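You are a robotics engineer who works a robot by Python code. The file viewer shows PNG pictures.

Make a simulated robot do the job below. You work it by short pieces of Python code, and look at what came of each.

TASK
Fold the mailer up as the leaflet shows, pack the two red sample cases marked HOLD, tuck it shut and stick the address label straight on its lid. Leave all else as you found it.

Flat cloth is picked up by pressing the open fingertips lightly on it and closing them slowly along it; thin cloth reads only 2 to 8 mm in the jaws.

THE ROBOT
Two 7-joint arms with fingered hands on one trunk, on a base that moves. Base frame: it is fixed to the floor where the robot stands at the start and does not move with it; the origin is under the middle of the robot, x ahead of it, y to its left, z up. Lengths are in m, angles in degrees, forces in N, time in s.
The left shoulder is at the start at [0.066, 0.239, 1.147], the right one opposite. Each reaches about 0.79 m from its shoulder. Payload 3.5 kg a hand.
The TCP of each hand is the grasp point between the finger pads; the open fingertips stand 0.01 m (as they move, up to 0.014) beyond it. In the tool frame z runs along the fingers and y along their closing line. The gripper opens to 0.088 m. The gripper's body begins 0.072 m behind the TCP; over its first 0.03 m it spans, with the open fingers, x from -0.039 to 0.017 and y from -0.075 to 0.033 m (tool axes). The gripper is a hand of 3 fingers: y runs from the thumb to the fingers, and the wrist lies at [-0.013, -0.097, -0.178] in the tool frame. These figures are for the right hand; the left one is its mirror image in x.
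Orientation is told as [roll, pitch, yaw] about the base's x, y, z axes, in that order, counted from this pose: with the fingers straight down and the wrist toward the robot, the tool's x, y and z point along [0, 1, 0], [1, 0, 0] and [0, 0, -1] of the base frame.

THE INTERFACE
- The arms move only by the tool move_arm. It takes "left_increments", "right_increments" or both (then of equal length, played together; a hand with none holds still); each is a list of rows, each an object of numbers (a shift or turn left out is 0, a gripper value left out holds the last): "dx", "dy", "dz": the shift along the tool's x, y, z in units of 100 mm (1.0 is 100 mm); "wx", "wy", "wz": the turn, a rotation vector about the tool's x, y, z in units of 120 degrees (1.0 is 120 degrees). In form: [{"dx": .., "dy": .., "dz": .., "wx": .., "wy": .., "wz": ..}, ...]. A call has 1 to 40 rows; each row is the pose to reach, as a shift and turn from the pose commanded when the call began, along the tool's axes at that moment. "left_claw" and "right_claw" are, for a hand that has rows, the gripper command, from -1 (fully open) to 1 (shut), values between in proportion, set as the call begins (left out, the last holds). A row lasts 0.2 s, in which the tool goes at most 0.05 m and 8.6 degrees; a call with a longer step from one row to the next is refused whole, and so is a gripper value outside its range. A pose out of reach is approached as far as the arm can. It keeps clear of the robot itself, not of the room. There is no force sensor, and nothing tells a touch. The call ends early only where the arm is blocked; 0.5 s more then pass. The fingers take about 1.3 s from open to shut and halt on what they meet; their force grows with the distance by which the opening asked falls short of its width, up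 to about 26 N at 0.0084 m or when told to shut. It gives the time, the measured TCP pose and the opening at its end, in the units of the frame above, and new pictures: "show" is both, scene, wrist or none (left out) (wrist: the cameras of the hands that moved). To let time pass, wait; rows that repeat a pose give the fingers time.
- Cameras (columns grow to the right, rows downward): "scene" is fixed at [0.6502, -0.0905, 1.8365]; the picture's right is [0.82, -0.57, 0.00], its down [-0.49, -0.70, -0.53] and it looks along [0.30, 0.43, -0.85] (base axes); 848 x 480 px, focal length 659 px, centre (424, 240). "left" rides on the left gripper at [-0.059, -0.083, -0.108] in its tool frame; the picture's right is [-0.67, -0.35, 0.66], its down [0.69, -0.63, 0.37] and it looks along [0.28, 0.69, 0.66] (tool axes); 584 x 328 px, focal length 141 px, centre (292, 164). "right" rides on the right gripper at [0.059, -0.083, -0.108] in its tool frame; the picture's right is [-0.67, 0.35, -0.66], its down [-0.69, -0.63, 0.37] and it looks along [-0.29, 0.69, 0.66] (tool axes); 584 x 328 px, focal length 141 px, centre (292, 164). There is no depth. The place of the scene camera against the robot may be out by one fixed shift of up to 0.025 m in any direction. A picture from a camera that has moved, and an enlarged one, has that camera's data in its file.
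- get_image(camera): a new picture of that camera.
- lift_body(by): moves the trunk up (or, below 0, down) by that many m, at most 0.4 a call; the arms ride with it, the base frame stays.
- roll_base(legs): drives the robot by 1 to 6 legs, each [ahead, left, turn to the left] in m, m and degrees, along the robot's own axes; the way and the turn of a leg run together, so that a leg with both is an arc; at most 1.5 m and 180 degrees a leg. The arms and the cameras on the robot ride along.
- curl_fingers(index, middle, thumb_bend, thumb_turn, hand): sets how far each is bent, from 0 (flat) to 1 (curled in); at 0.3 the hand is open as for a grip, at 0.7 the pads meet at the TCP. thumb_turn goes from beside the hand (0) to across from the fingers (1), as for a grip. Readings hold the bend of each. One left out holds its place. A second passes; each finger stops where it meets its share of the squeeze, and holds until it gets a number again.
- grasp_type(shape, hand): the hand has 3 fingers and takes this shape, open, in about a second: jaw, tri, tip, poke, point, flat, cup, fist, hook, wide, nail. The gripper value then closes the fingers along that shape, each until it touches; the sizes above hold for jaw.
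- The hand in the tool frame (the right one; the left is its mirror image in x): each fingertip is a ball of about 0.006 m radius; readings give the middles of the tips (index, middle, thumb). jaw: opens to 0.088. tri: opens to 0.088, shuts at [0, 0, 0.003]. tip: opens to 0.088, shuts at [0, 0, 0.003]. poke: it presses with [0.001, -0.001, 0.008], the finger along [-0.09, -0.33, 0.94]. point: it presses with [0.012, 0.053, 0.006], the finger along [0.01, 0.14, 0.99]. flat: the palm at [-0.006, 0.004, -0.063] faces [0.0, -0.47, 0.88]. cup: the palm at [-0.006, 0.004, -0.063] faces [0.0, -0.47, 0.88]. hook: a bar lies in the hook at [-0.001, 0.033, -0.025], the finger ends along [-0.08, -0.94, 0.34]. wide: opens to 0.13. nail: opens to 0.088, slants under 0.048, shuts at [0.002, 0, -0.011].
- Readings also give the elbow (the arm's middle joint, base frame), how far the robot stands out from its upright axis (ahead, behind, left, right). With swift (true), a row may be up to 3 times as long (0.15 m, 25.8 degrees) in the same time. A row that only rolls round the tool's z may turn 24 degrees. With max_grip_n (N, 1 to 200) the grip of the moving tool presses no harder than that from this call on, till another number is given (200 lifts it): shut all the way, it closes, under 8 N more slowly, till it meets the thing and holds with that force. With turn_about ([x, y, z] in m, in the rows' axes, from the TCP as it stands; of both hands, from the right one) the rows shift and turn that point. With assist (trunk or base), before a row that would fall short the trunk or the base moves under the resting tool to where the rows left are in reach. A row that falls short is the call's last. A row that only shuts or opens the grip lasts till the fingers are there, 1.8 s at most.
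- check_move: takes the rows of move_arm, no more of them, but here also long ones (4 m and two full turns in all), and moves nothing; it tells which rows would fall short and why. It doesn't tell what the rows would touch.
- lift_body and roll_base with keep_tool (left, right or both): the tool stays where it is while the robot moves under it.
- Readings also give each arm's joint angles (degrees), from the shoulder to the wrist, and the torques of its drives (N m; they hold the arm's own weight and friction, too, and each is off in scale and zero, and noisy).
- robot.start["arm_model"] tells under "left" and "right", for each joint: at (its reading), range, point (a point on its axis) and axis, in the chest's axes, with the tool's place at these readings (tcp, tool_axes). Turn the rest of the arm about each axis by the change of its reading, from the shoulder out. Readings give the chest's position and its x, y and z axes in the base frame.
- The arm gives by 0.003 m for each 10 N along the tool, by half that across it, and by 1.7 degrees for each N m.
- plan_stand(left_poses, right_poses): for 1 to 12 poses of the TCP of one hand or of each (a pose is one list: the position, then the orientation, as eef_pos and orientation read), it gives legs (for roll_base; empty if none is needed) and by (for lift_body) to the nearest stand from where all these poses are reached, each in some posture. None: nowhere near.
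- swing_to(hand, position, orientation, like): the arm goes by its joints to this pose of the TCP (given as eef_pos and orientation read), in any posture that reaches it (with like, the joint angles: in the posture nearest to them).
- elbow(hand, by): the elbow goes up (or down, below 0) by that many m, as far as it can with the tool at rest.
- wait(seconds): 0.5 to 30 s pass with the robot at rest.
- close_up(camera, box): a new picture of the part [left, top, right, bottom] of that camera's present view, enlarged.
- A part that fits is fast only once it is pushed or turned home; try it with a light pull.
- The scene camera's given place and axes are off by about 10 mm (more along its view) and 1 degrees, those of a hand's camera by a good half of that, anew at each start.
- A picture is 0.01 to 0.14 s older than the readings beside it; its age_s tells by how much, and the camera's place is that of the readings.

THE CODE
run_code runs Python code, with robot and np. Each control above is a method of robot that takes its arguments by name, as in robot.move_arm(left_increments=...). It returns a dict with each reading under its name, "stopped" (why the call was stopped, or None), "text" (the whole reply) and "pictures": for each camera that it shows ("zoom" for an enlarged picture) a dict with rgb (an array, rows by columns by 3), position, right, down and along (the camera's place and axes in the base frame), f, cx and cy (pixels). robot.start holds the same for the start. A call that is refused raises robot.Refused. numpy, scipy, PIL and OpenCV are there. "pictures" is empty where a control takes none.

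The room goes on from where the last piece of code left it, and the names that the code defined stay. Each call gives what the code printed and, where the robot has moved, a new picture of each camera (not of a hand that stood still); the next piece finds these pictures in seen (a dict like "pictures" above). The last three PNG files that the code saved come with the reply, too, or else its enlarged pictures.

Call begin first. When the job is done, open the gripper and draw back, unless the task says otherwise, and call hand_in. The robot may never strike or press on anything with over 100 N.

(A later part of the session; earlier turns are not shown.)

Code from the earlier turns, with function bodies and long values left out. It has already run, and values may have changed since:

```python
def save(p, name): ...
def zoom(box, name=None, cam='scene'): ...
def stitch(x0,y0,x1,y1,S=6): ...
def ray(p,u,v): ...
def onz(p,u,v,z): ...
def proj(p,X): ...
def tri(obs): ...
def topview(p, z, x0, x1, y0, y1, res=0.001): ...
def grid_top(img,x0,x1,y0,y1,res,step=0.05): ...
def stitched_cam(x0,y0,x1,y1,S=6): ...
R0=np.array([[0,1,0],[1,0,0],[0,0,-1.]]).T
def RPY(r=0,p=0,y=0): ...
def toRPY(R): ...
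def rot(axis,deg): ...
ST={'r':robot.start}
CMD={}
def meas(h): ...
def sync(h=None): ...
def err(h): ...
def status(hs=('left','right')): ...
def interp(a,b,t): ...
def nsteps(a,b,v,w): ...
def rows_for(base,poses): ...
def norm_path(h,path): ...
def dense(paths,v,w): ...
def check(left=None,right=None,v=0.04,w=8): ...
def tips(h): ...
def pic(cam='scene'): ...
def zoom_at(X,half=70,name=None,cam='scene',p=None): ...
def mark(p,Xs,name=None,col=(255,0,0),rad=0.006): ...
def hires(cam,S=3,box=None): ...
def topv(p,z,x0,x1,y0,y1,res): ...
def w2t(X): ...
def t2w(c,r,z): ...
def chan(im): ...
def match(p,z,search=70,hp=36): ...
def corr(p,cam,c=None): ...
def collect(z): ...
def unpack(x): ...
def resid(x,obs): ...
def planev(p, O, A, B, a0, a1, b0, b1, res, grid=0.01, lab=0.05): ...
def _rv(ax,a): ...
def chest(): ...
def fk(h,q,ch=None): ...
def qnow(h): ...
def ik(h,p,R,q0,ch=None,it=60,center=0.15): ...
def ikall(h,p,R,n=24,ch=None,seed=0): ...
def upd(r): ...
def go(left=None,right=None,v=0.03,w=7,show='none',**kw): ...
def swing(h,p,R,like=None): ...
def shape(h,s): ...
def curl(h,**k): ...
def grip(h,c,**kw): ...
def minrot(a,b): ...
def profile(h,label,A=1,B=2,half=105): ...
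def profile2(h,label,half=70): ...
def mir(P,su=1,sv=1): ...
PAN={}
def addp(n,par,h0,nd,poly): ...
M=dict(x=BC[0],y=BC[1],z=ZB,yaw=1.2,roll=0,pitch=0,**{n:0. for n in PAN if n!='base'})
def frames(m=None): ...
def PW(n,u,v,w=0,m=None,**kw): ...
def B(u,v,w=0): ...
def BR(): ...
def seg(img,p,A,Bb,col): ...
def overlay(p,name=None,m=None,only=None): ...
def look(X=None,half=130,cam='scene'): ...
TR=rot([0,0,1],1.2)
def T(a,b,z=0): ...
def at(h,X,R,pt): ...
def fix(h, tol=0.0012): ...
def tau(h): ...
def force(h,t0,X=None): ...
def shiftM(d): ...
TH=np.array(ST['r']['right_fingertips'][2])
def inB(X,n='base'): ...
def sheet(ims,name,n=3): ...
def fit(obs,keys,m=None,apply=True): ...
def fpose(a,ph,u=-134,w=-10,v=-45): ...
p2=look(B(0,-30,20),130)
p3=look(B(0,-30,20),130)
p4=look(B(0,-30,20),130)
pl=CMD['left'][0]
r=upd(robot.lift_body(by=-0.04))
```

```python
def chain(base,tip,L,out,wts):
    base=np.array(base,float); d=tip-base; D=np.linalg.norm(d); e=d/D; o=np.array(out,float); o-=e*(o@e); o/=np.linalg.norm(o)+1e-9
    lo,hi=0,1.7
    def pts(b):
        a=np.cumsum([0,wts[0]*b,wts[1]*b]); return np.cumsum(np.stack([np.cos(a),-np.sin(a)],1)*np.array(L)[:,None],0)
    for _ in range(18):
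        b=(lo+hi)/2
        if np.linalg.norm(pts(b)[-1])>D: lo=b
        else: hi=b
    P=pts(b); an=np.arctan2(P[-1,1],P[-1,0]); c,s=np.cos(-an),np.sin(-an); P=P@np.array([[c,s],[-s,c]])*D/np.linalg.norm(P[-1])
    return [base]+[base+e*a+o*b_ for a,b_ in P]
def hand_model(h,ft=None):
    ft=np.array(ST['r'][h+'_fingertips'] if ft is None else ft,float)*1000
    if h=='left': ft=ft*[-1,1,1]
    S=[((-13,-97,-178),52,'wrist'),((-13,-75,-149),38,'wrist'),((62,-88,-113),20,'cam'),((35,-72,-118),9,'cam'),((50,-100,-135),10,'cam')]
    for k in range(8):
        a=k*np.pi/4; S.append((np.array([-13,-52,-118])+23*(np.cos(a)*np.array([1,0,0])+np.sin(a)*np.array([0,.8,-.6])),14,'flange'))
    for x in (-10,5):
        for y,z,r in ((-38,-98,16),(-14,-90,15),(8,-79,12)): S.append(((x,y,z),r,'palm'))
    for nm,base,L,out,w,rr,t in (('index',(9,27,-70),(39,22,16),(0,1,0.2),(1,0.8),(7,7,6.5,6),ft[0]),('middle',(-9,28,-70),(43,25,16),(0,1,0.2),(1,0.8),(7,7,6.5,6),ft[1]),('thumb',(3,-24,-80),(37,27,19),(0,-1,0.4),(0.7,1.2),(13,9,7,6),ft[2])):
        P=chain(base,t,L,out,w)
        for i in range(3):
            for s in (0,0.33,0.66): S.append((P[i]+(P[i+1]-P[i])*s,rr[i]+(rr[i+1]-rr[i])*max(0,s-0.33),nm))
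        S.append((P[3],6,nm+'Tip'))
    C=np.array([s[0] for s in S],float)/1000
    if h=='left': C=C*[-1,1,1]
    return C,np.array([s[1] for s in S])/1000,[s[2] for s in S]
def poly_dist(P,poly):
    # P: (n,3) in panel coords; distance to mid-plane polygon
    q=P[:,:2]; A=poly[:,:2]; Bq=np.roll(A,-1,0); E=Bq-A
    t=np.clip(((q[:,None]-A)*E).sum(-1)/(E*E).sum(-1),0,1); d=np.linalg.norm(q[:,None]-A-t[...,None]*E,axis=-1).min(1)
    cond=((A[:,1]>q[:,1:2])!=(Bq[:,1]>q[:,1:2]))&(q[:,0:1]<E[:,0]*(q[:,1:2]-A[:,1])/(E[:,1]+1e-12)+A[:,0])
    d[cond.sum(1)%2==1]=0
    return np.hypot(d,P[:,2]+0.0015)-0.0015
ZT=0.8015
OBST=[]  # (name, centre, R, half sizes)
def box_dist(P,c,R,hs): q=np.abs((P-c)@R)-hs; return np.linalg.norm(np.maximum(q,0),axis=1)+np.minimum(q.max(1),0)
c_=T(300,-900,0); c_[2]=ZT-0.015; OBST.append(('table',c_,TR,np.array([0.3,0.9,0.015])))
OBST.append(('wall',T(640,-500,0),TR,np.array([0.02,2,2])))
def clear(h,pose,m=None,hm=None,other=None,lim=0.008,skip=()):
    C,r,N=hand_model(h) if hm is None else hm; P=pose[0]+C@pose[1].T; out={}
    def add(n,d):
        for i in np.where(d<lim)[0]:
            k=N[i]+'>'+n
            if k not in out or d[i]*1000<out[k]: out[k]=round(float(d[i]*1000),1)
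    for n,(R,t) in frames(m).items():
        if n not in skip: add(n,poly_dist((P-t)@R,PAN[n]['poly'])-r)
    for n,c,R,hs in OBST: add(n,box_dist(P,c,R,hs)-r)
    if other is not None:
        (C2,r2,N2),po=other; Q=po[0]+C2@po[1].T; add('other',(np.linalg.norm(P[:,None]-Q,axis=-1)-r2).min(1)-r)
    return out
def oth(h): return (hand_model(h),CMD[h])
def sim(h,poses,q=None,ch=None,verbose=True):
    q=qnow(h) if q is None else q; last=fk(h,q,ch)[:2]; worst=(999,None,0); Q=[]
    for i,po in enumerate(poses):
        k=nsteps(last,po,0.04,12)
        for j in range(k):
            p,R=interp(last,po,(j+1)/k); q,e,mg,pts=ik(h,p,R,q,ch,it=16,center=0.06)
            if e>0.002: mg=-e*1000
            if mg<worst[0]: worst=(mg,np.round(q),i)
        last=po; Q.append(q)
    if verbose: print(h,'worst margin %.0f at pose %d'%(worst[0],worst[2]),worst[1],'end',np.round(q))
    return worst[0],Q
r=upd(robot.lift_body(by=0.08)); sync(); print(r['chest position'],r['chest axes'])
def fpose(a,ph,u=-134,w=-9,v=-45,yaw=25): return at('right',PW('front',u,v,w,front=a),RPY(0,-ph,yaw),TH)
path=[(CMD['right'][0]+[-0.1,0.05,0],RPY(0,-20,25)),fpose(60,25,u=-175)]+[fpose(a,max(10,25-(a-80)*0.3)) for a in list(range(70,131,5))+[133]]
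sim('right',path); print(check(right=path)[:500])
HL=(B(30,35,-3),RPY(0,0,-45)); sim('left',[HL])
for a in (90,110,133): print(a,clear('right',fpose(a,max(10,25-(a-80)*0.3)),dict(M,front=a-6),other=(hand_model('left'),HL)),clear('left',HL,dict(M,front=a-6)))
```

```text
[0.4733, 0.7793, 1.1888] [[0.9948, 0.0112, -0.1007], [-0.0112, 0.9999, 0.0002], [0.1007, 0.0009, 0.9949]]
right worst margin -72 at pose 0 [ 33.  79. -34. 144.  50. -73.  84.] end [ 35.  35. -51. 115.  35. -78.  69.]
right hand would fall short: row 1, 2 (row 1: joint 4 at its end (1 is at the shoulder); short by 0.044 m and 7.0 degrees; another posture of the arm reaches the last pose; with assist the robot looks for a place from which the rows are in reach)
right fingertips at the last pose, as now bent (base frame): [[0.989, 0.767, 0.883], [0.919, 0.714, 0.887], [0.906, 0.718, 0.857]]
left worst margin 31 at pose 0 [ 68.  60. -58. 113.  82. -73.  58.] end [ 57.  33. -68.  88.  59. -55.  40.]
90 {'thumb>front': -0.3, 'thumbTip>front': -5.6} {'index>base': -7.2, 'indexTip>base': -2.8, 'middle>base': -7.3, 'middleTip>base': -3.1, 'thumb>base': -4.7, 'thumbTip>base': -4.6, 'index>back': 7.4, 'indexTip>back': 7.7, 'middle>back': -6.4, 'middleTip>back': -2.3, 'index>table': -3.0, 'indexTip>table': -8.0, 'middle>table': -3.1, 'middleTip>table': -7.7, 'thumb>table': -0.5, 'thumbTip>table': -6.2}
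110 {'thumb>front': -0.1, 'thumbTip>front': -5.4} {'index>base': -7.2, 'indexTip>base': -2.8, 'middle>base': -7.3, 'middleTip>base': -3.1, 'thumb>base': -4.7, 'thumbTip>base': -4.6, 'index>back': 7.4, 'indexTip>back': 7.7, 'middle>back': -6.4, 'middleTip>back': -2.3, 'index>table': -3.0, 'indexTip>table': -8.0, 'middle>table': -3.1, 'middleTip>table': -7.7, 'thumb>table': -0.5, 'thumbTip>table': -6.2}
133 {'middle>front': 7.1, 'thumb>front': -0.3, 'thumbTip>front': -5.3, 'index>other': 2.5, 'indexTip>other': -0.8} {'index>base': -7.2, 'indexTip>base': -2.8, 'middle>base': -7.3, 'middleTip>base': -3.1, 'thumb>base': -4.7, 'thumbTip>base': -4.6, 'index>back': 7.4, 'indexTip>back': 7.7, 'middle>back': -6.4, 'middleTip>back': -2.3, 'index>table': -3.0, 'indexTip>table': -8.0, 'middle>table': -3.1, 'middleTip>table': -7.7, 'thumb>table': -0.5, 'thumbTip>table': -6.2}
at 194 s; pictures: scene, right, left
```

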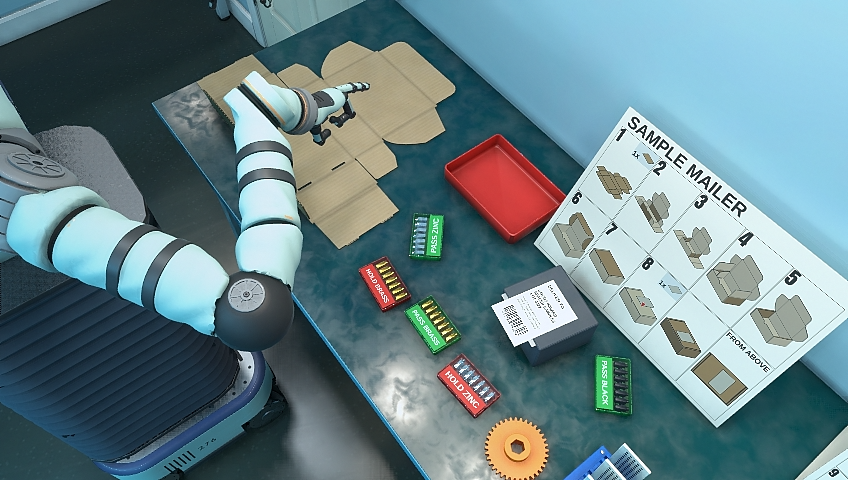

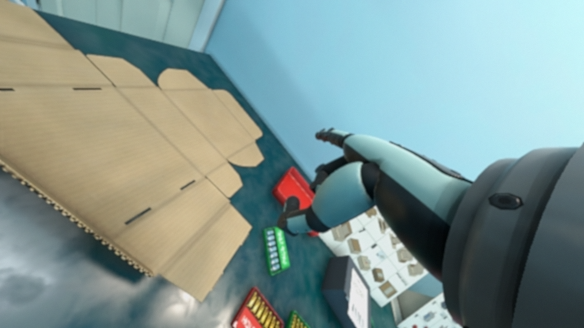

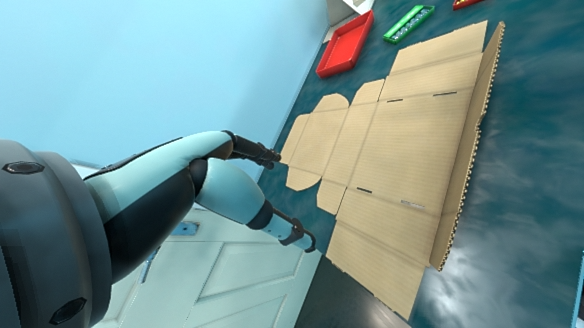

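```python
M['front']=81.6
def chest_at(z,x=None,y=None,yaw=None):
    c,R=chest(); tilt=np.interp(z,[1.1058,1.1474,1.1888],[0.1926,0.1435,0.1007]) if 1.1<z<1.19 else 0.1435-(z-1.1474)*1.1
    off=0.0156-(z-1.1474)*0.325
    rx,ry,hd=ST['r']['robot x, y, heading']; rx=rx if x is None else x; ry=ry if y is None else y; hd=hd if yaw is None else yaw
    Rz=rot([0,0,1],hd); return np.array([rx,ry,z])+Rz@[off,0,0],Rz@rot([0,1,0],np.degrees(np.arcsin(tilt)))
def TRY(yaw,pitch=0,roll=0,base=None):
    # yaw about z (box frame), then pitch about the hand's own x, roll about its own y
    return (BR() if base is None else base)@rot([0,0,1],yaw)@rot([0,1,0],pitch)@rot([1,0,0],roll)@R0
THL=np.array([-0.0012,-0.0172,-0.0112]); FTL=[[-0.01,0.0808,-0.0198],[0.0077,-0.0026,-0.0393],list(THL)]
HML=hand_model('left',FTL)
def wpose(wing,ph,v,w,u=222,back=0,lid=0,follow=1.0,yaw=-70):
    m=dict(M,wingL=wing,back=back,lid=lid)
    return at('left',PW('wingL',u,v,w,m=m),BR()@rot([0,1,0],-(back+lid)*follow)@rot([0,0,1],yaw)@rot([0,1,0],-ph)@R0,THL)
sco=[wpose(0,0,185,40),wpose(0,0,185,-1.5),wpose(0,0,167,-1.5),wpose(5,16,165,-2),wpose(12,35,165,-3.5),wpose(25,50,163,-7.5),wpose(30,48,153,-9)]
for z in (1.07,1.11,1.15,1.19):
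  for fo in (1.0,0.7):
    ch=chest_at(z); print(z,fo)
    arc=[wpose(20,50,152,-9,back=b,lid=min(18,b*0.5),follow=fo) for b in range(10,131,10)]
    mg,Q=sim('left',sco+arc,ch=ch)
print(np.round(Q))
for fo in (1,0.7):
  for b in (30,60,90,128): print(fo,b,clear('left',wpose(20,50,152,-9,back=b,lid=15,follow=fo),dict(M,back=b,lid=15,wingL=20),hm=HML))
```

```text
1.07 1.0
left worst margin 1 at pose 19 [  23.    3.   16.   98.  163. -138. -163.] end [  23.    3.   16.   98.  163. -138. -163.]
1.07 0.7
left worst margin 14 at pose 19 [  15.    1.   15.  109.  150. -113. -133.] end [  15.    1.   15.  109.  150. -113. -133.]
1.11 1.0
left worst margin -1302 at pose 9 [ 169.   38.  -67.    2.   71.    4. -172.] end [  48.   58.  -69.   89.  -23.   84. -121.]
1.11 0.7
left worst margin -1251 at pose 12 [ 170.   75.   57.    2.  156.  -86. -172.] end [  76.   63. -115.  101.   19.   89. -115.]
1.15 1.0
left worst margin -1161 at pose 10 [ 170.    7.   23.    2.  151. -117. -172.] end [ 151.   -5. -146.    2.  -69.   -4.  -81.]
1.15 0.7
left worst margin -63 at pose 5 [ 67.  17.  -8.   5. 148. -90. -88.] end [  13.    0.   15.   89.  153. -124. -143.]
1.19 1.0
left worst margin -101 at pose 5 [ 56.  15. -11.  19. 146. -84. -86.] end [  25.    2.   20.   61.  164. -161. -172.]
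1.19 0.7
left worst margin -101 at pose 5 [ 56.  15. -11.  19. 146. -84. -86.] end [  14.   -0.   17.   76.  154. -131. -147.]
[[  70.   20.  -44.   19.  114.  -75.  -52.]
 [  67.   18.  -43.   19.  112.  -72.  -55.]
 [  67.   17.  -43.   19.  111.  -71.  -55.]
 [  63.   17.  -33.   19.  121.  -71.  -68.]
 [  59.   17.  -20.   19.  134.  -77.  -80.]
 [  56.   15.  -11.   19.  146.  -84.  -86.]
 [  56.   15.  -12.   19.  146.  -83.  -87.]
 [  56.   15.  -10.   19.  150.  -85.  -96.]
 [  57.   16.   -8.   19.  152.  -88. -105.]
 [  57.   17.   -2.   19.  150.  -92. -114.]
 [  49.   16.    5.   36.  144.  -91. -114.]
 [  42.   13.    9.   50.  139.  -92. -114.]
 [  37.   10.   13.   60.  137.  -95. -114.]
 [  32.    7.   15.   68.  137.  -99. -116.]
 [  28.    5.   17.   74.  138. -103. -119.]
 [  24.    2.   18.   78.  141. -108. -123.]
 [  21.    1.   18.   80.  144. -113. -128.]
 [  18.   -0.   18.   81.  147. -119. -134.]
 [  15.   -0.   18.   80.  151. -125. -140.]
 [  14.   -0.   17.   76.  154. -131. -147.]]
1 30 {'middle>wingL': 7.7, 'thumb>wingL': 3.7, 'thumbTip>wingL': 0.0}
1 60 {'middle>wingL': 7.7, 'thumb>wingL': 3.7, 'thumbTip>wingL': 0.0}
1 90 {'middle>wingL': 7.7, 'thumb>wingL': 3.7, 'thumbTip>wingL': -0.0}
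1 128 {'index>front': 3.7, 'indexTip>front': 4.7, 'palm>feL': -2.2, 'index>feL': -6.9, 'middle>feL': -6.9, 'middle>wingL': 7.7, 'thumb>wingL': 3.7, 'thumbTip>wingL': 0.0, 'wrist>inL': 4.8, 'cam>inL': 5.9}
0.7 30 {'middle>wingL': 5.6, 'middleTip>wingL': 7.1, 'thumb>wingL': 3.2, 'thumbTip>wingL': 0.0}
0.7 60 {'middle>wingL': 3.3, 'middleTip>wingL': 5.1, 'thumb>wingL': 2.8, 'thumbTip>wingL': 0.0}
0.7 90 {'middle>wingL': 0.4, 'middleTip>wingL': 2.4, 'thumb>wingL': 2.3, 'thumbTip>wingL': -0.0}
0.7 128 {'palm>feL': 4.2, 'middle>wingL': -3.8, 'middleTip>wingL': -1.7, 'thumb>wingL': 1.7, 'thumbTip>wingL': 0.0, 'cam>inL': -17.9, 'cam>table': -20.9}
at 194 s; pictures: none, as the robot has not moved
```

```python
go(left=([1.0,0.95,1.08],None),right=([1.0,0.56,1.08],None))
r=upd(robot.lift_body(by=-0.13)); sync(); print(r['chest position'],r['chest axes'][0],r['stands out']); status()
shape('right','jaw'); shape('left','nail'); grip('left',0.5); curl('left',index=0.0); upd(robot.wait(seconds=1))
print(ST['r']['left_fingertips'])
THL=np.array(ST['r']['left_fingertips'][2]); HML=hand_model('left')
arc=[wpose(20,50,152,-9,back=b,lid=min(18,b*0.5),follow=0.85) for b in range(10,81,10)]
sco=[wpose(0,0,185,40),wpose(0,0,185,-1.5),wpose(0,0,167,-1.5),wpose(5,16,165,-2),wpose(12,35,165,-3.5),wpose(25,50,163,-7.5),wpose(30,48,153,-9)]
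sim('left',sco+arc); print(check(left=sco+arc)[:400])
HR1=(B(195,0,-3),TRY(20)); HR2=(B(-5,10,-3),TRY(60))
sim('right',[HR1,(B(195,0,60),TRY(20)),(B(-5,10,60),TRY(60)),HR2]); print(check(right=[HR1,HR2])[:400])
for po,mm in ((sco[1],{}),(sco[5],dict(wingL=25))): print(clear('left',po,dict(M,**mm),other=(hand_model('right'),HR1)))
print(clear('right',HR2,dict(M,back=85,lid=15),other=(HML,arc[-1])))
```

```text
[0.524, 0.7802, 1.0483] [0.9628, 0.0109, -0.2701] [0.609, 0.252, 0.532, 0.567]
left pos [0.9991 0.9503 0.9526] ori [-0.1, 0.3, -30.1] w 0.0876 err mm [0. 0. 0.] deg [0. 0. 0.] 
   q [86.7, 75.8, -51.8, 119.1, 102.7, -81.4, 59.5] elbow [0.7686, 1.2498, 1.0852]
right pos [0.9987 0.5576 0.9549] ori [0.2, -10.5, 9.8] w 0.0838 err mm [0. 0. 0.] deg [0. 0. 0.] 
   q [70.0, 84.7, -37.5, 130.8, 85.4, -84.5, 83.8] elbow [0.7305, 0.2799, 1.0673]
[[-0.0094, 0.0781, -0.0189], [0.0082, -0.0041, -0.0391], [-0.0014, -0.0176, -0.0106]]
left worst margin 27 at pose 14 [  37.    5.   21.  105.  137. -100. -107.] end [  37.    5.   21.  105.  137. -100. -107.]
every row is in reach
left fingertips at the last pose, as now bent (base frame): [[0.93, 0.861, 0.967], [0.976, 0.933, 0.954], [1.004, 0.919, 0.946]]
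right worst margin 17 at pose 0 [ 72.  76. -42. 127.  83. -88.  84.] end [ 71.  45. -56. 117.  81. -77.  42.]
every row is in reach
right fingertips at the last pose, as now bent (base frame): [[0.957, 0.823, 0.797], [0.969, 0.816, 0.795], [0.915, 0.732, 0.799]]
{'index>lid': 5.8, 'indexTip>lid': 0.8, 'indexTip>wingL': 7.6, 'middle>wingL': 6.2, 'indexTip>table': 5.0, 'thumb>table': -1.0, 'thumbTip>table': -3.3}
{'thumb>wingL': 2.4, 'thumbTip>wingL': -1.5, 'thumb>table': 7.5}
{'index>base': -5.4, 'indexTip>base': -4.5, 'middle>base': -7.4, 'middleTip>base': -2.0, 'thumb>base': -4.5, 'thumbTip>base': -4.9, 'index>table': -1.2, 'indexTip>table': -6.3, 'middle>table': -4.1, 'middleTip>table': -8.8, 'thumb>table': -0.3, 'thumbTip>table': -5.9}
at 204 s; pictures: scene, right, left
```

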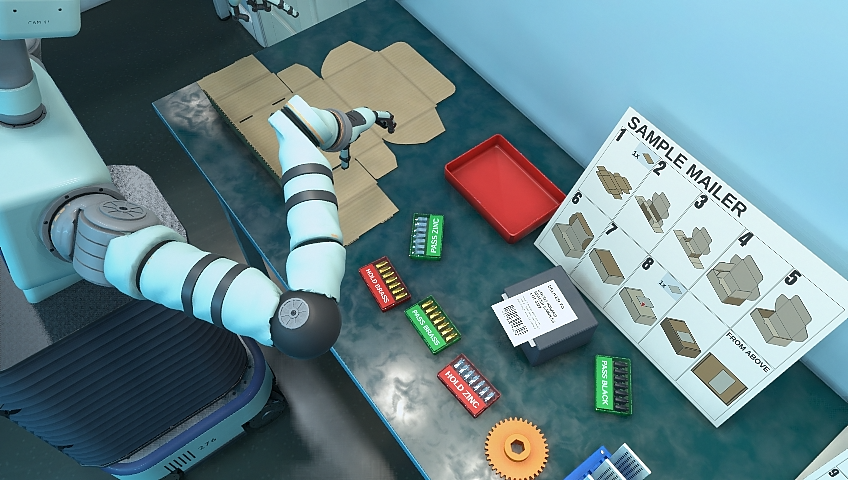

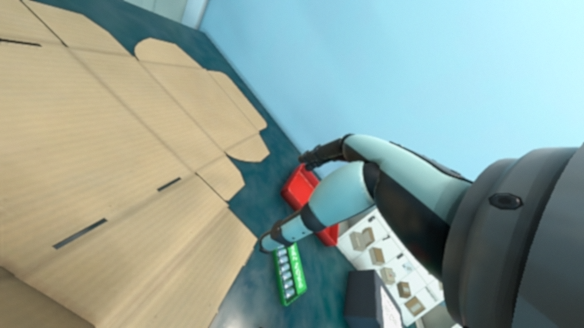

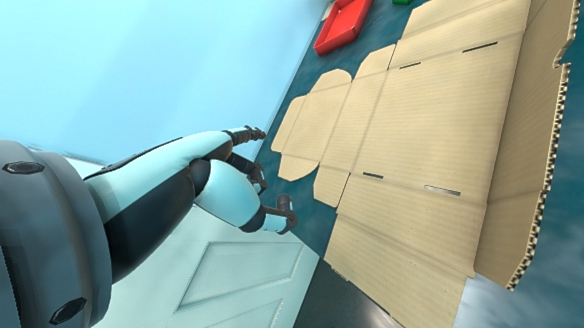

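```python
def press(h,Ft,step=0.002,maxd=0.016,d=(0,0,-1),t0=None):
    d=np.array(d,float); t0=tau(h) if t0 is None else t0; s=0
    while s<maxd:
        go(**{h:(CMD[h][0]+d*step,None)},v=0.004); s+=step; F=force(h,t0)
        if -F@d>Ft: break
    print(h,'pressed',round(s*1000,1),'F',np.round(F,1),'err',np.round(err(h)[0],1),'tips',inB(tips(h)).tolist())
    return t0
go(right=[(B(195,0,100),TRY(20)),(B(195,0,25),TRY(20))],left=[wpose(0,0,190,110),wpose(0,0,185,25)]); fix('right'); fix('left')
go(right=(B(195,0,12),None),left=wpose(0,0,183,7),v=0.005)
press('right',10,maxd=0.02)
t0L=press('left',1.3,step=0.001,maxd=0.011)
p1=look(B(222,169,0),70,'left'); overlay(p1,'a.png'); overlay(look(B(170,100,20),130),'b.png')
```

```text
right pressed 10.0 F [ 1.1 -1.  10.4] err [0.4 2.2 3.8] tips [[241.1, 23.4, 4.7], [245.9, 10.1, 3.4], [148.7, -15.8, 4.3]]
left pressed 9.0 F [0.1 1.  2.4] err [-2.6  2.3  1.7] tips [[245.3, 89.4, 9.6], [233.3, 176.2, 28.1], [220.2, 186.0, 1.0]]
at 218 s; pictures: scene, right, left, a.png, b.png
```

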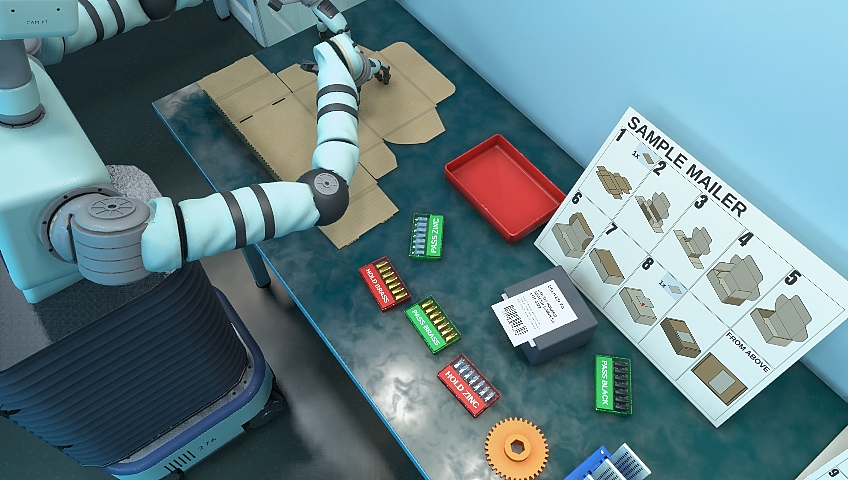

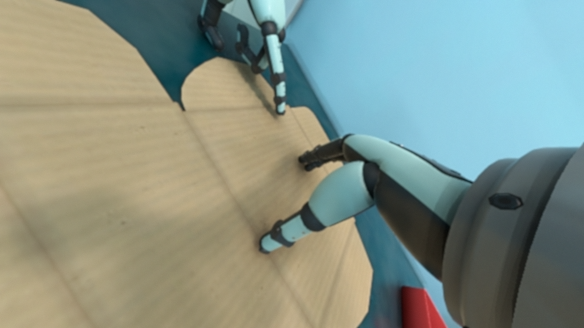

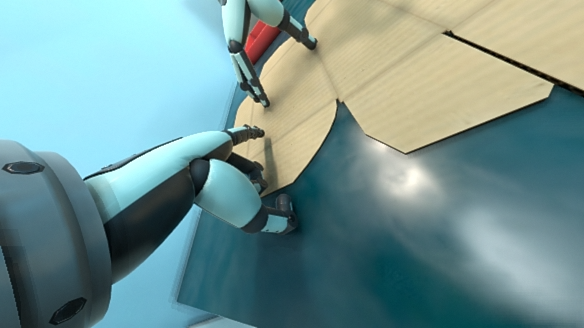

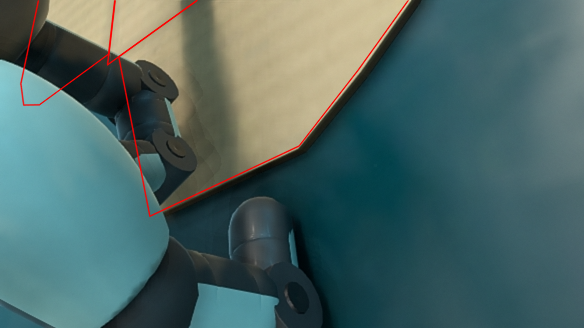

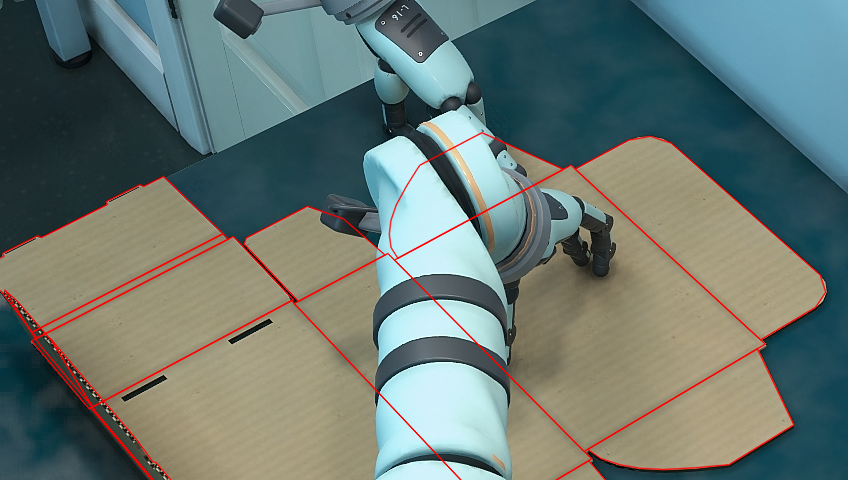

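```python
for v_ in (174,170,167,164):
    go(left=wpose(0,0,v_,-1.5,u=226),v=0.003); print(v_,inB(tips('left')[2]),ST['r']['left_fingertips'][2],np.round(force('left',t0L),1))
ims=[]
for a,ph,v_,w in ((2,8,163,-1.5),(5,16,162.5,-2),(9,25,162.5,-2.5),(14,35,162.5,-3.5)):
    go(left=wpose(a,ph,v_,w,u=226),v=0.003,w=2.5)
    print(a,inB(tips('left')[2]),ST['r']['left_fingertips'][2])
    ims.append(look(tips('left')[2],60,'left')['rgb'])
sheet(ims,'a.png',2)
```

```text
174 [224.2 178.3  -0.5] [-0.0013, -0.0181, -0.011] [-0.7  0.6  1.3]
170 [223.9 174.8   0.5] [-0.0006, -0.0191, -0.0108] [-0.   2.   1.3]
167 [222.8 171.6   1. ] [-0.001, -0.0199, -0.0114] [-0.1  3.6  2. ]
164 [223.3 173.6   0.3] [0.0, -0.0221, -0.0109] [-0.4  6.4  4.1]
2 [222.2 172.3   0.1] [-0.001, -0.0234, -0.0099]
5 [224.7 172.5   1. ] [0.0, -0.0233, -0.0096]
9 [223.9 174.2   2.9] [0.0011, -0.0239, -0.0102]
14 [224.5 171.1   9.2] [-0.0002, -0.0229, -0.0109]
at 225 s; pictures: scene, left, a.png
```

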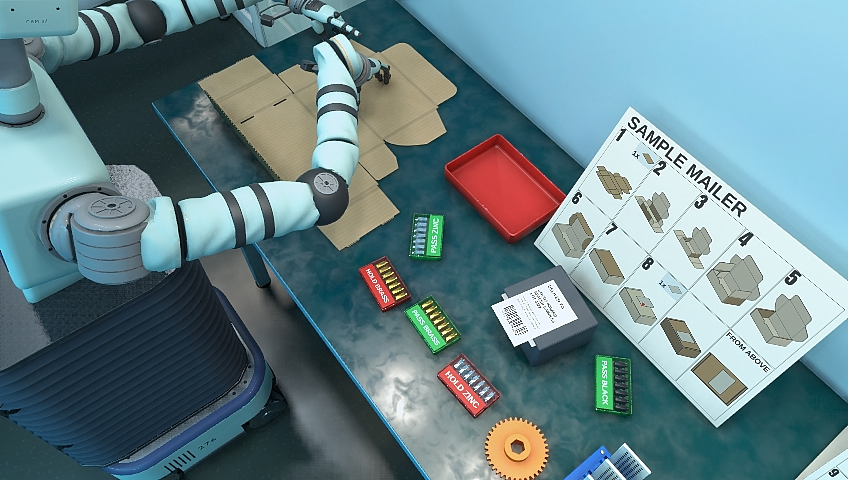

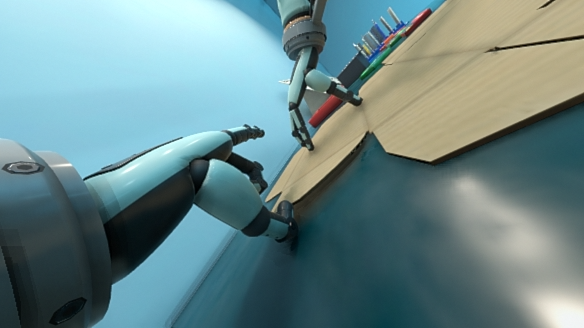

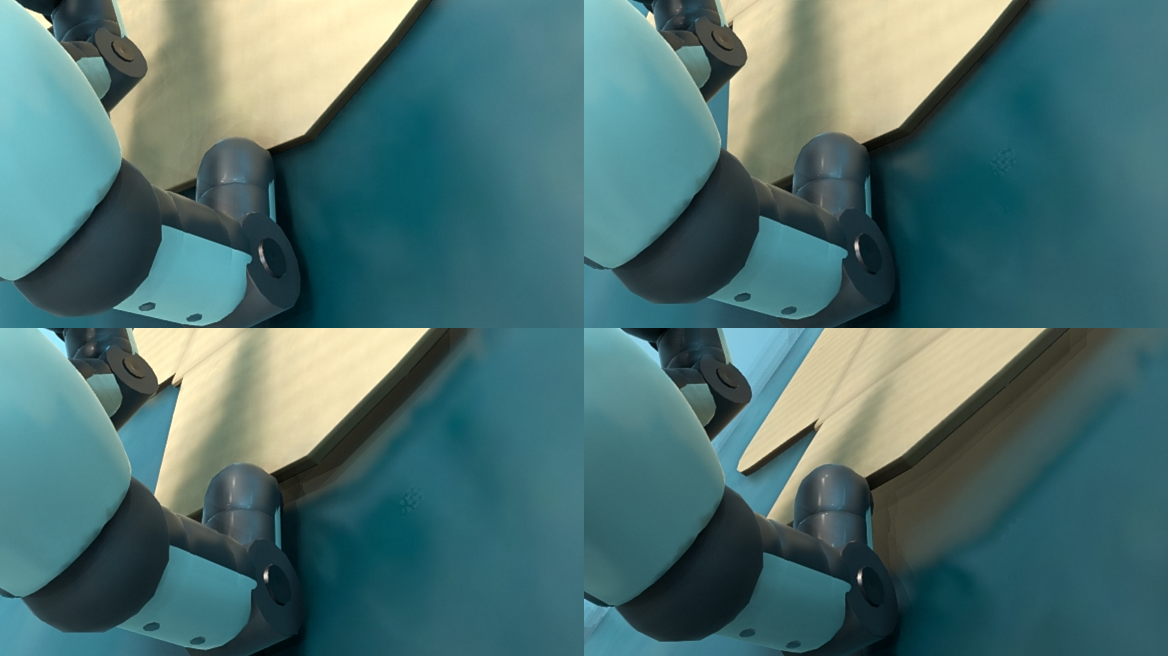

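```python
ims=[]
for a,ph,v_,w in ((21,44,162.5,-5),(28,50,161,-7.5),(31,50,153,-9.5),(33,50,144,-9.5)):
    go(left=wpose(a,ph,v_,w,u=226),v=0.003,w=2.5)
    print(a,inB(tips('left')[2]),ST['r']['left_fingertips'][2])
    ims.append(look(tips('left')[2],80,'left')['rgb'])
sheet(ims,'a.png',2)
M['wingL']=30; p1=look(B(130,0,20),150); overlay(p1,'b.png'); save(p1,'c.png')
```

```text
21 [223.1 169.5  13.7] [-0.0002, -0.0229, -0.0109]
28 [224.1 166.9  19.8] [-0.0003, -0.0207, -0.0113]
31 [224.7 152.5  16.4] [-0.0012, -0.0172, -0.0097]
33 [223.4 146.6  15.5] [-0.0014, -0.0174, -0.0112]
at 229 s; pictures: scene, left, a.png, b.png, c.png
```

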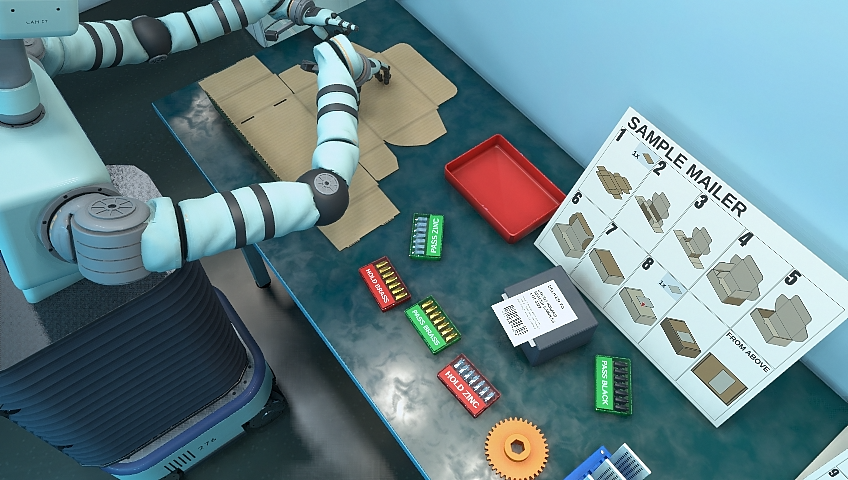

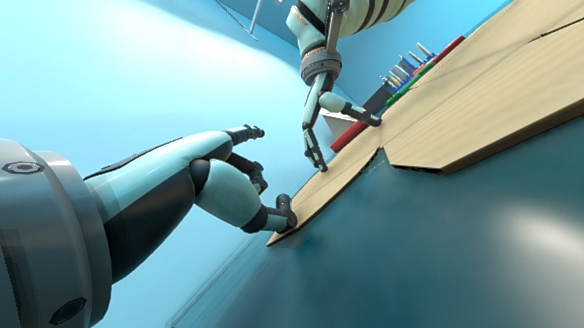

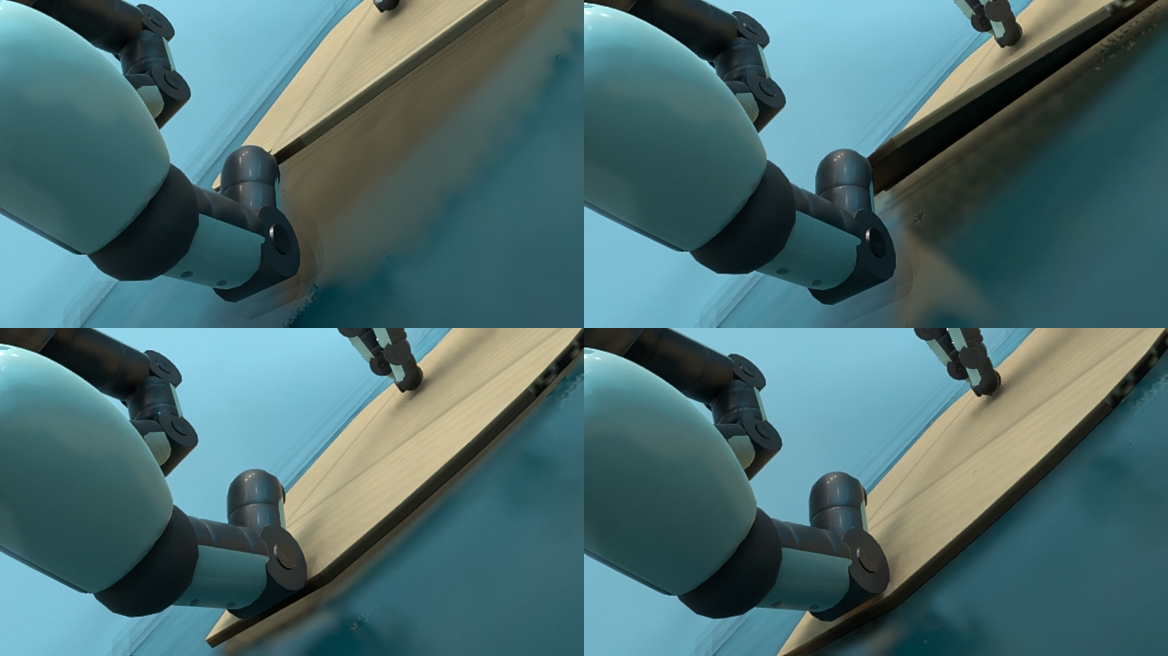

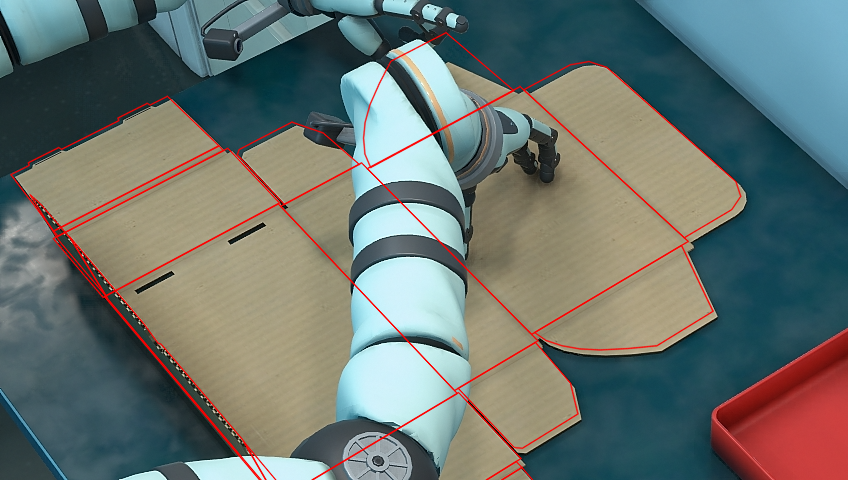

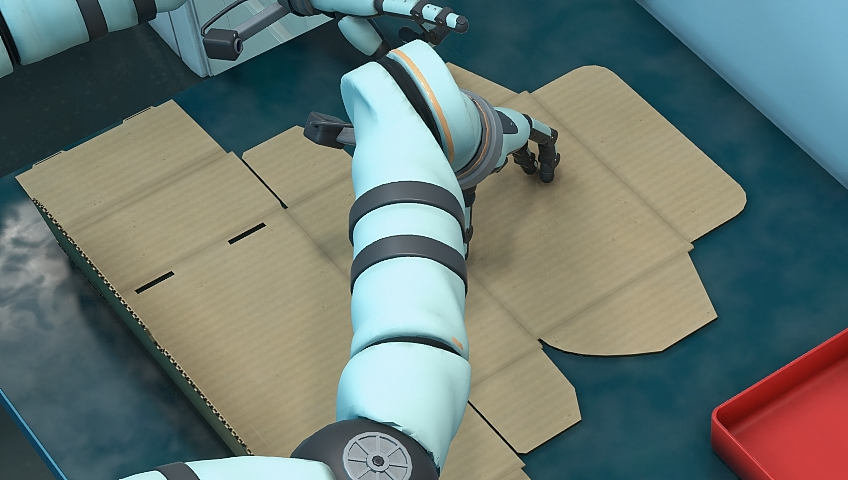

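```python
M['wingL']=0
fit([(p1,'base',(-39.5,109.6),(155,282)),(p1,'base',(39.5,109.6),(247,233.5)),(p1,'beR',(129.5,-183),(581,418)),(p1,'wingR',(263,-169),(718,317)),(p1,'inL',(68.5,267.7),(173,100))],['x','y','yaw'])
go(left=[(CMD['left'][0]+[0,0.01,0.02],None),wpose(0,0,188,35,u=228),wpose(0,0,185,7,u=228)],v=0.01,w=5); fix('left')
press('right',16,maxd=0.004)
t0L=press('left',1.3,step=0.001,maxd=0.011)
p1=look(B(222,169,0),70,'left'); overlay(p1,'a.png')
```

```text
{'x': 0.9435, 'y': 0.7604, 'yaw': 2.1} res mm [-0.2  0.4  0.4 -0.3  0.5  0.8 -0.3 -0.2 -0.4 -0.8]
right pressed 4.0 F [-0.5  0.4  6.5] err [1.6 2.  6.7] tips [[241.9, 29.0, 4.3], [245.5, 16.4, 2.8], [147.7, -10.2, 1.9]]
left pressed 9.0 F [0.1 0.8 2.7] err [ 0.  -0.2  0.6] tips [[254.1, 88.9, 8.0], [241.7, 175.4, 27.1], [226.8, 185.3, 0.4]]
at 243 s; pictures: scene, right, left, a.png
```

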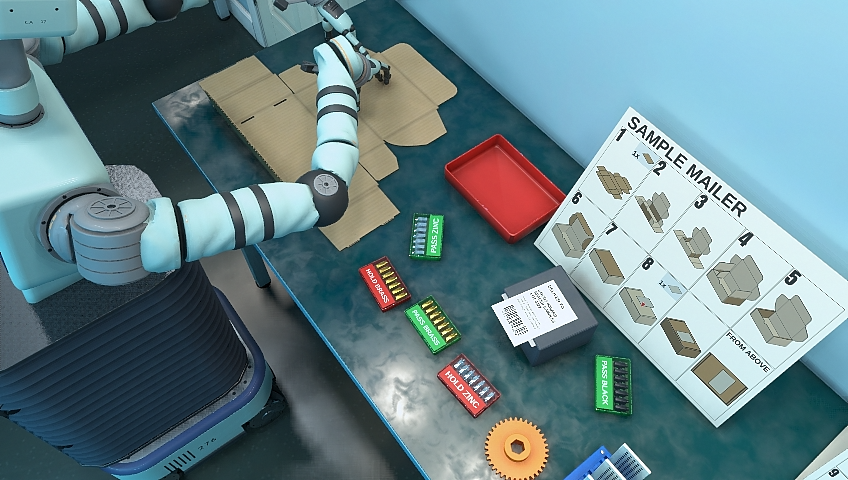

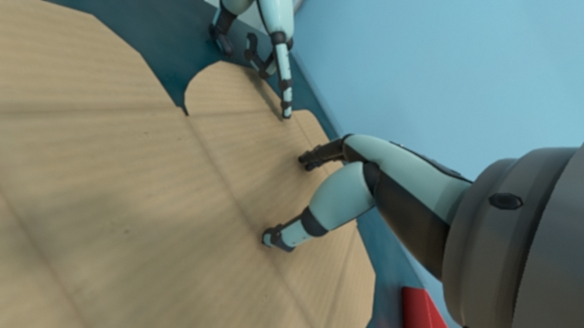

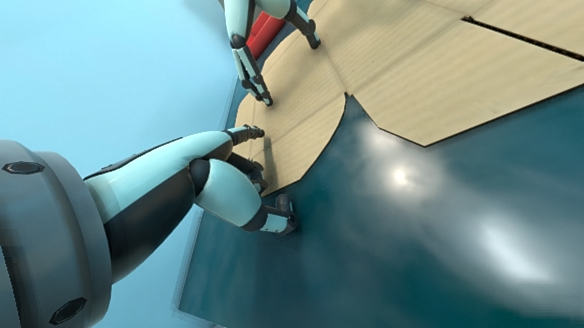

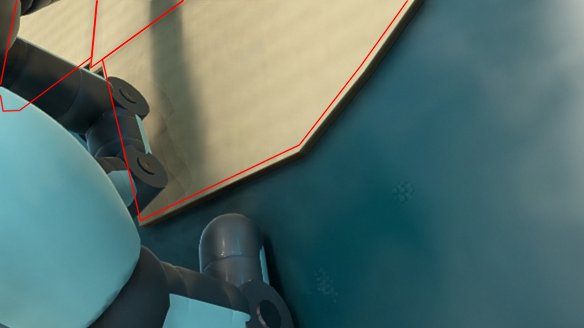

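```python
go(left=wpose(0,0,167,-1.5,u=228),v=0.004); print(inB(tips('left')[2]),ST['r']['left_fingertips'][2],np.round(force('left',t0L),1))
vv=164; ims=[]
for a,ph,w in ((0,0,-1.5),(3,9,-1.5),(7,18,-2),(11,28,-2.5),(16,35,-3.5),(24,34,-4),(34,28,-4),(46,20,-4),(58,12,-4)):
    go(left=wpose(a,ph,vv,w,u=228),v=0.005,w=4)
    dfl=(THL[1]-ST['r']['left_fingertips'][2][1])*1000
    print(a,vv,inB(tips('left')[2]),round(dfl,1))
    if dfl<3.5: vv-=1
    if a in (16,34,46,58): ims.append(look(tips('left')[2],80,'left')['rgb'])
sheet(ims,'a.png',2)
```

```text
[227.8 174.3   0.3] [0.0004, -0.0226, -0.0118] [-1.5  5.5  5. ]
0 164 [227.8 173.2   0.2] 5.2
3 164 [226.7 175.    1.2] 5.5
7 164 [227.8 175.    1.3] 5.7
11 164 [227.5 175.5   3.3] 5.7
16 164 [228.5 171.2  10. ] 3.8
24 164 [228.7 167.9  19.1] 2.9
34 163 [229.2 163.5  30.6] 3.0
46 162 [226.  157.4  41.5] 6.8
58 162 [228.5 140.1  45.8] 1.7
at 260 s; pictures: scene, left, a.png
```

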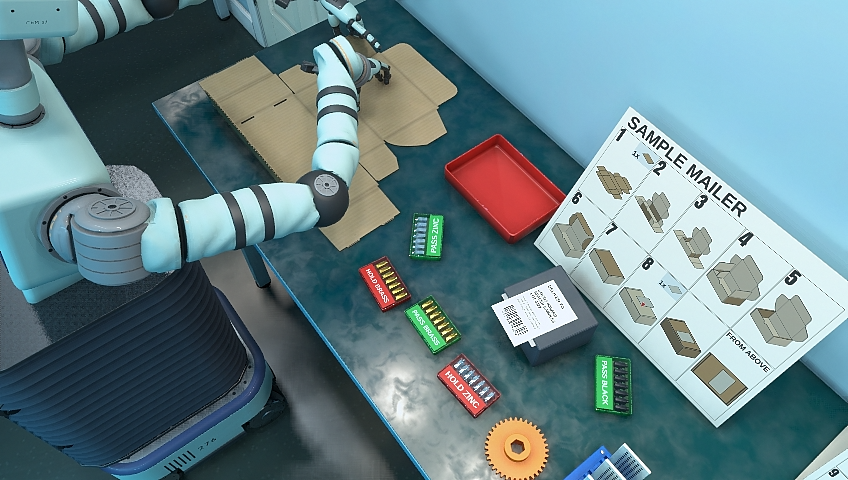

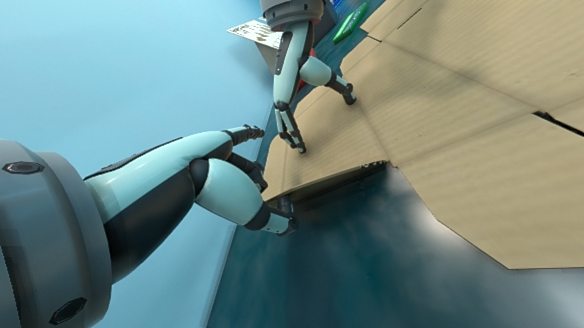

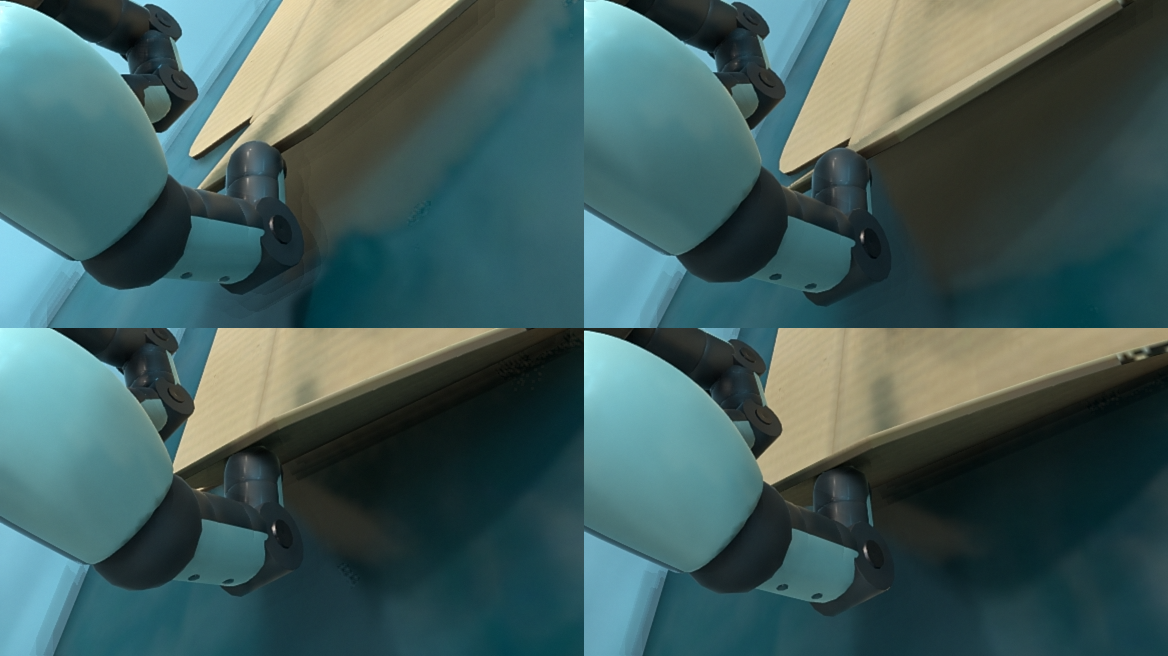

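```python
go(left=[wpose(52,25,156,-9,u=226),wpose(42,40,150,-9,u=224),wpose(35,48,147,-9,u=222)],v=0.006,w=4)
save(look(tips('left')[2],100,'left'),'a.png')
pr=CMD['right'][0]
go(right=[(pr+[0,0,0.015],None)],v=0.005)
go(right=[(B(170,0,50),TRY(20)),(B(0,10,60),TRY(60)),(B(0,10,14),TRY(60))],v=0.02); fix('right')
press('right',11,maxd=0.02)
M['wingL']=35
go(left=[wpose(40,46,148,-9,u=220,back=b,lid=l,follow=0.85) for b,l in ((3,2),(10,5),(20,9))],v=0.006,w=3)
p1=look(B(130,0,60),150); overlay(p1,'b.png',dict(M,back=20,lid=9,wingL=40))
```

```text
right pressed 14.0 F [-0.7  1.6 12.5] err [0.2 1.7 4.8] tips [[21.0, 57.6, 4.3], [33.4, 50.8, 4.5], [-24.8, -32.4, 3.0]]
at 279 s; pictures: scene, right, left, a.png, b.png
```

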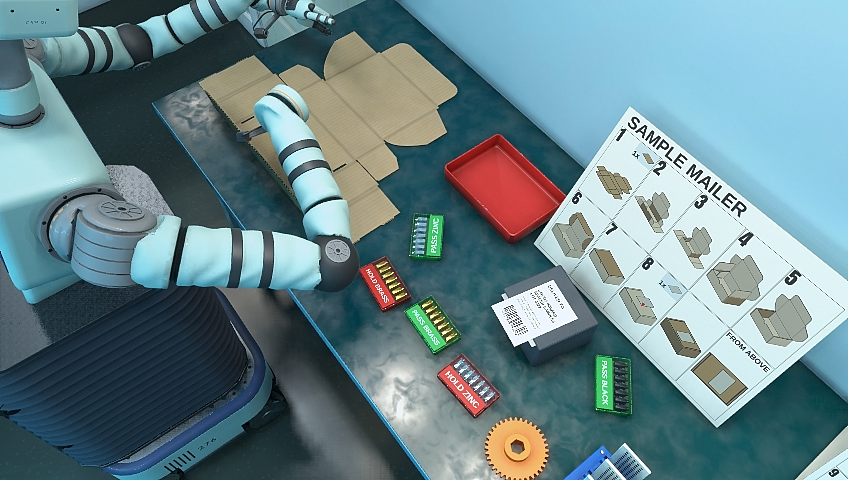

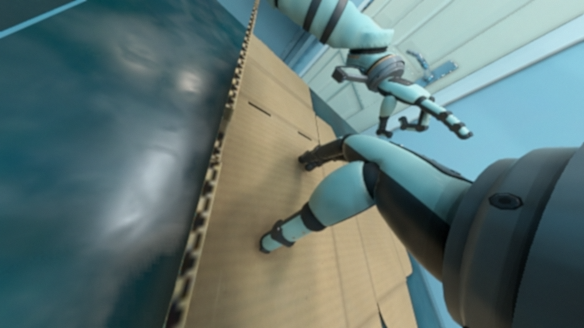

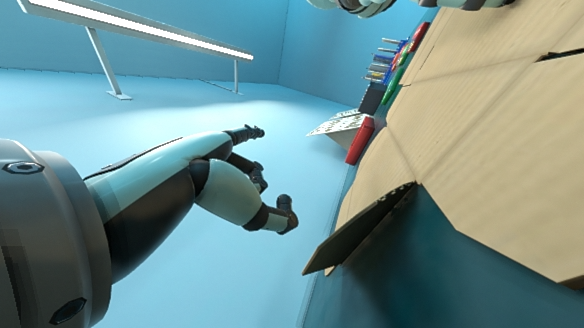

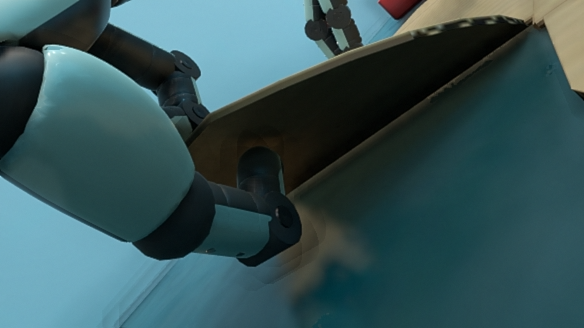

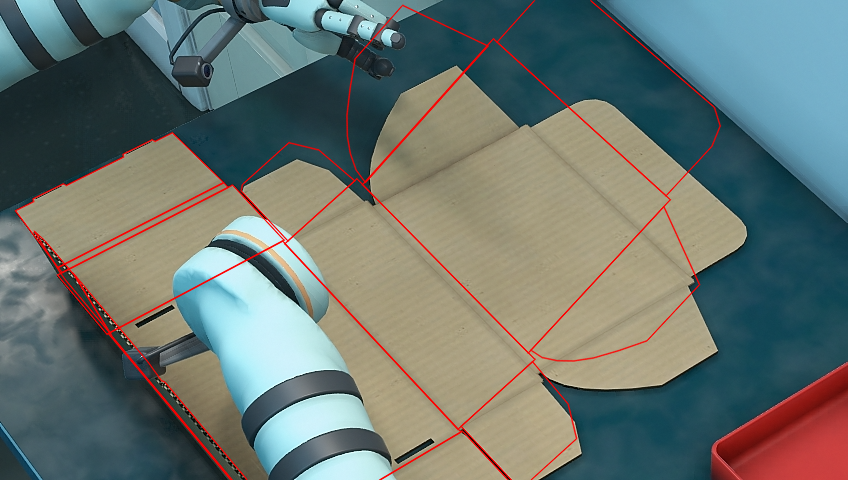

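```python
fit([(p1,'wingL',(263,169),(457,67)),(p1,'wingL',(211,169),(403,93)),(p1,'wingR',(263,-169),(718,351)),(p1,'beR',(129.5,-183),(581,452)),(p1,'inL',(68.5,267.7),(173,133)),(p1,'base',(-39.5,109.6),(155,315))],['x','y','yaw','wingL'])
def pinchR(n,zdir,ysign=1,m=None,**kw):
    # tool y along ysign * the panel's inner normal, tool z along zdir (flat coordinates)
    R,t=frames(dict(M if m is None else m,**kw))[n]; y=R[:,2]*ysign; z=R@np.array([zdir[0],zdir[1],0.]); z/=np.linalg.norm(z)
    return np.stack([np.cross(y,z),y,z],1)
def wp(beta,v=147,u=222,**kw):
    b=np.radians(beta); return (PW('wingL',u,v,-1.5,**kw),pinchR('wingL',(np.sin(b),-np.cos(b)),**kw))
def jawft(h,wd):
    a=wd/2+0.006; f=np.array([[0.005,a,0.003],[-0.009,a,0.003],[0,-a,0.002]]); return f*([-1,1,1] if h=='left' else 1)
for be in (15,30):
    print(be,clear('left',wp(be),hm=hand_model('left',jawft('left',0.026)),lim=0.012))
    path=[wp(be,v=200),wp(be)]+[wp(be-b*0.3,back=b,lid=min(18,b*0.5)) for b in range(10,91,10)]
    sim('left',path)
    print(clear('left',path[-1],dict(M,back=90,lid=18),hm=hand_model('left',jawft('left',0.003)),other=oth('left' if 0 else 'right'),lim=0.02))
for b in (70,80,90): print(b,clear('right',CMD['right'],dict(M,back=b,lid=18),lim=0.02,skip=('base',)))
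```

```text
{'x': 0.9438, 'y': 0.7606, 'yaw': 2.0, 'wingL': 41.2} res mm [ 0.2 -1.6 -1.2  0.3 -0.1  0.2  0.4  1.   0.6 -0.6  0.2  0.5]
15 {'indexTip>wingL': 11.5, 'middleTip>wingL': 11.5, 'thumbTip>wingL': 11.5, 'cam>table': 5.7, 'thumb>table': 10.8, 'thumbTip>table': 8.9}
left worst margin 20 at pose 0 [ 68.  31.  -5.  40. 144. -94. -67.] end [  35.   17.   14.  119.  127. -107. -106.]
{'index>wingL': 2.5, 'indexTip>wingL': -0.0, 'middle>wingL': 4.3, 'middleTip>wingL': -0.0, 'thumb>wingL': 0.6, 'thumbTip>wingL': 0.0}
30 {'indexTip>wingL': 11.5, 'middleTip>wingL': 11.5, 'thumbTip>wingL': 11.5, 'cam>table': -11.6, 'thumb>table': 10.5, 'thumbTip>table': 9.1}
left worst margin 30 at pose 9 [  36.   11.   17.  108.  134. -105. -118.] end [  32.   10.   17.  113.  134. -107. -125.]
{'index>wingL': 2.5, 'indexTip>wingL': 0.0, 'middle>wingL': 4.3, 'middleTip>wingL': -0.0, 'thumb>wingL': 0.6, 'thumbTip>wingL': 0.0}
70 {'index>table': 1.8, 'indexTip>table': -3.3, 'middle>table': -0.2, 'middleTip>table': -4.8, 'thumb>table': 3.0, 'thumbTip>table': -2.6}
80 {'index>table': 1.8, 'indexTip>table': -3.3, 'middle>table': -0.2, 'middleTip>table': -4.8, 'thumb>table': 3.0, 'thumbTip>table': -2.6}
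90 {'index>table': 1.8, 'indexTip>table': -3.3, 'middle>table': -0.2, 'middleTip>table': -4.8, 'thumb>table': 3.0, 'thumbTip>table': -2.6}
at 279 s; pictures: none, as the robot has not moved
```

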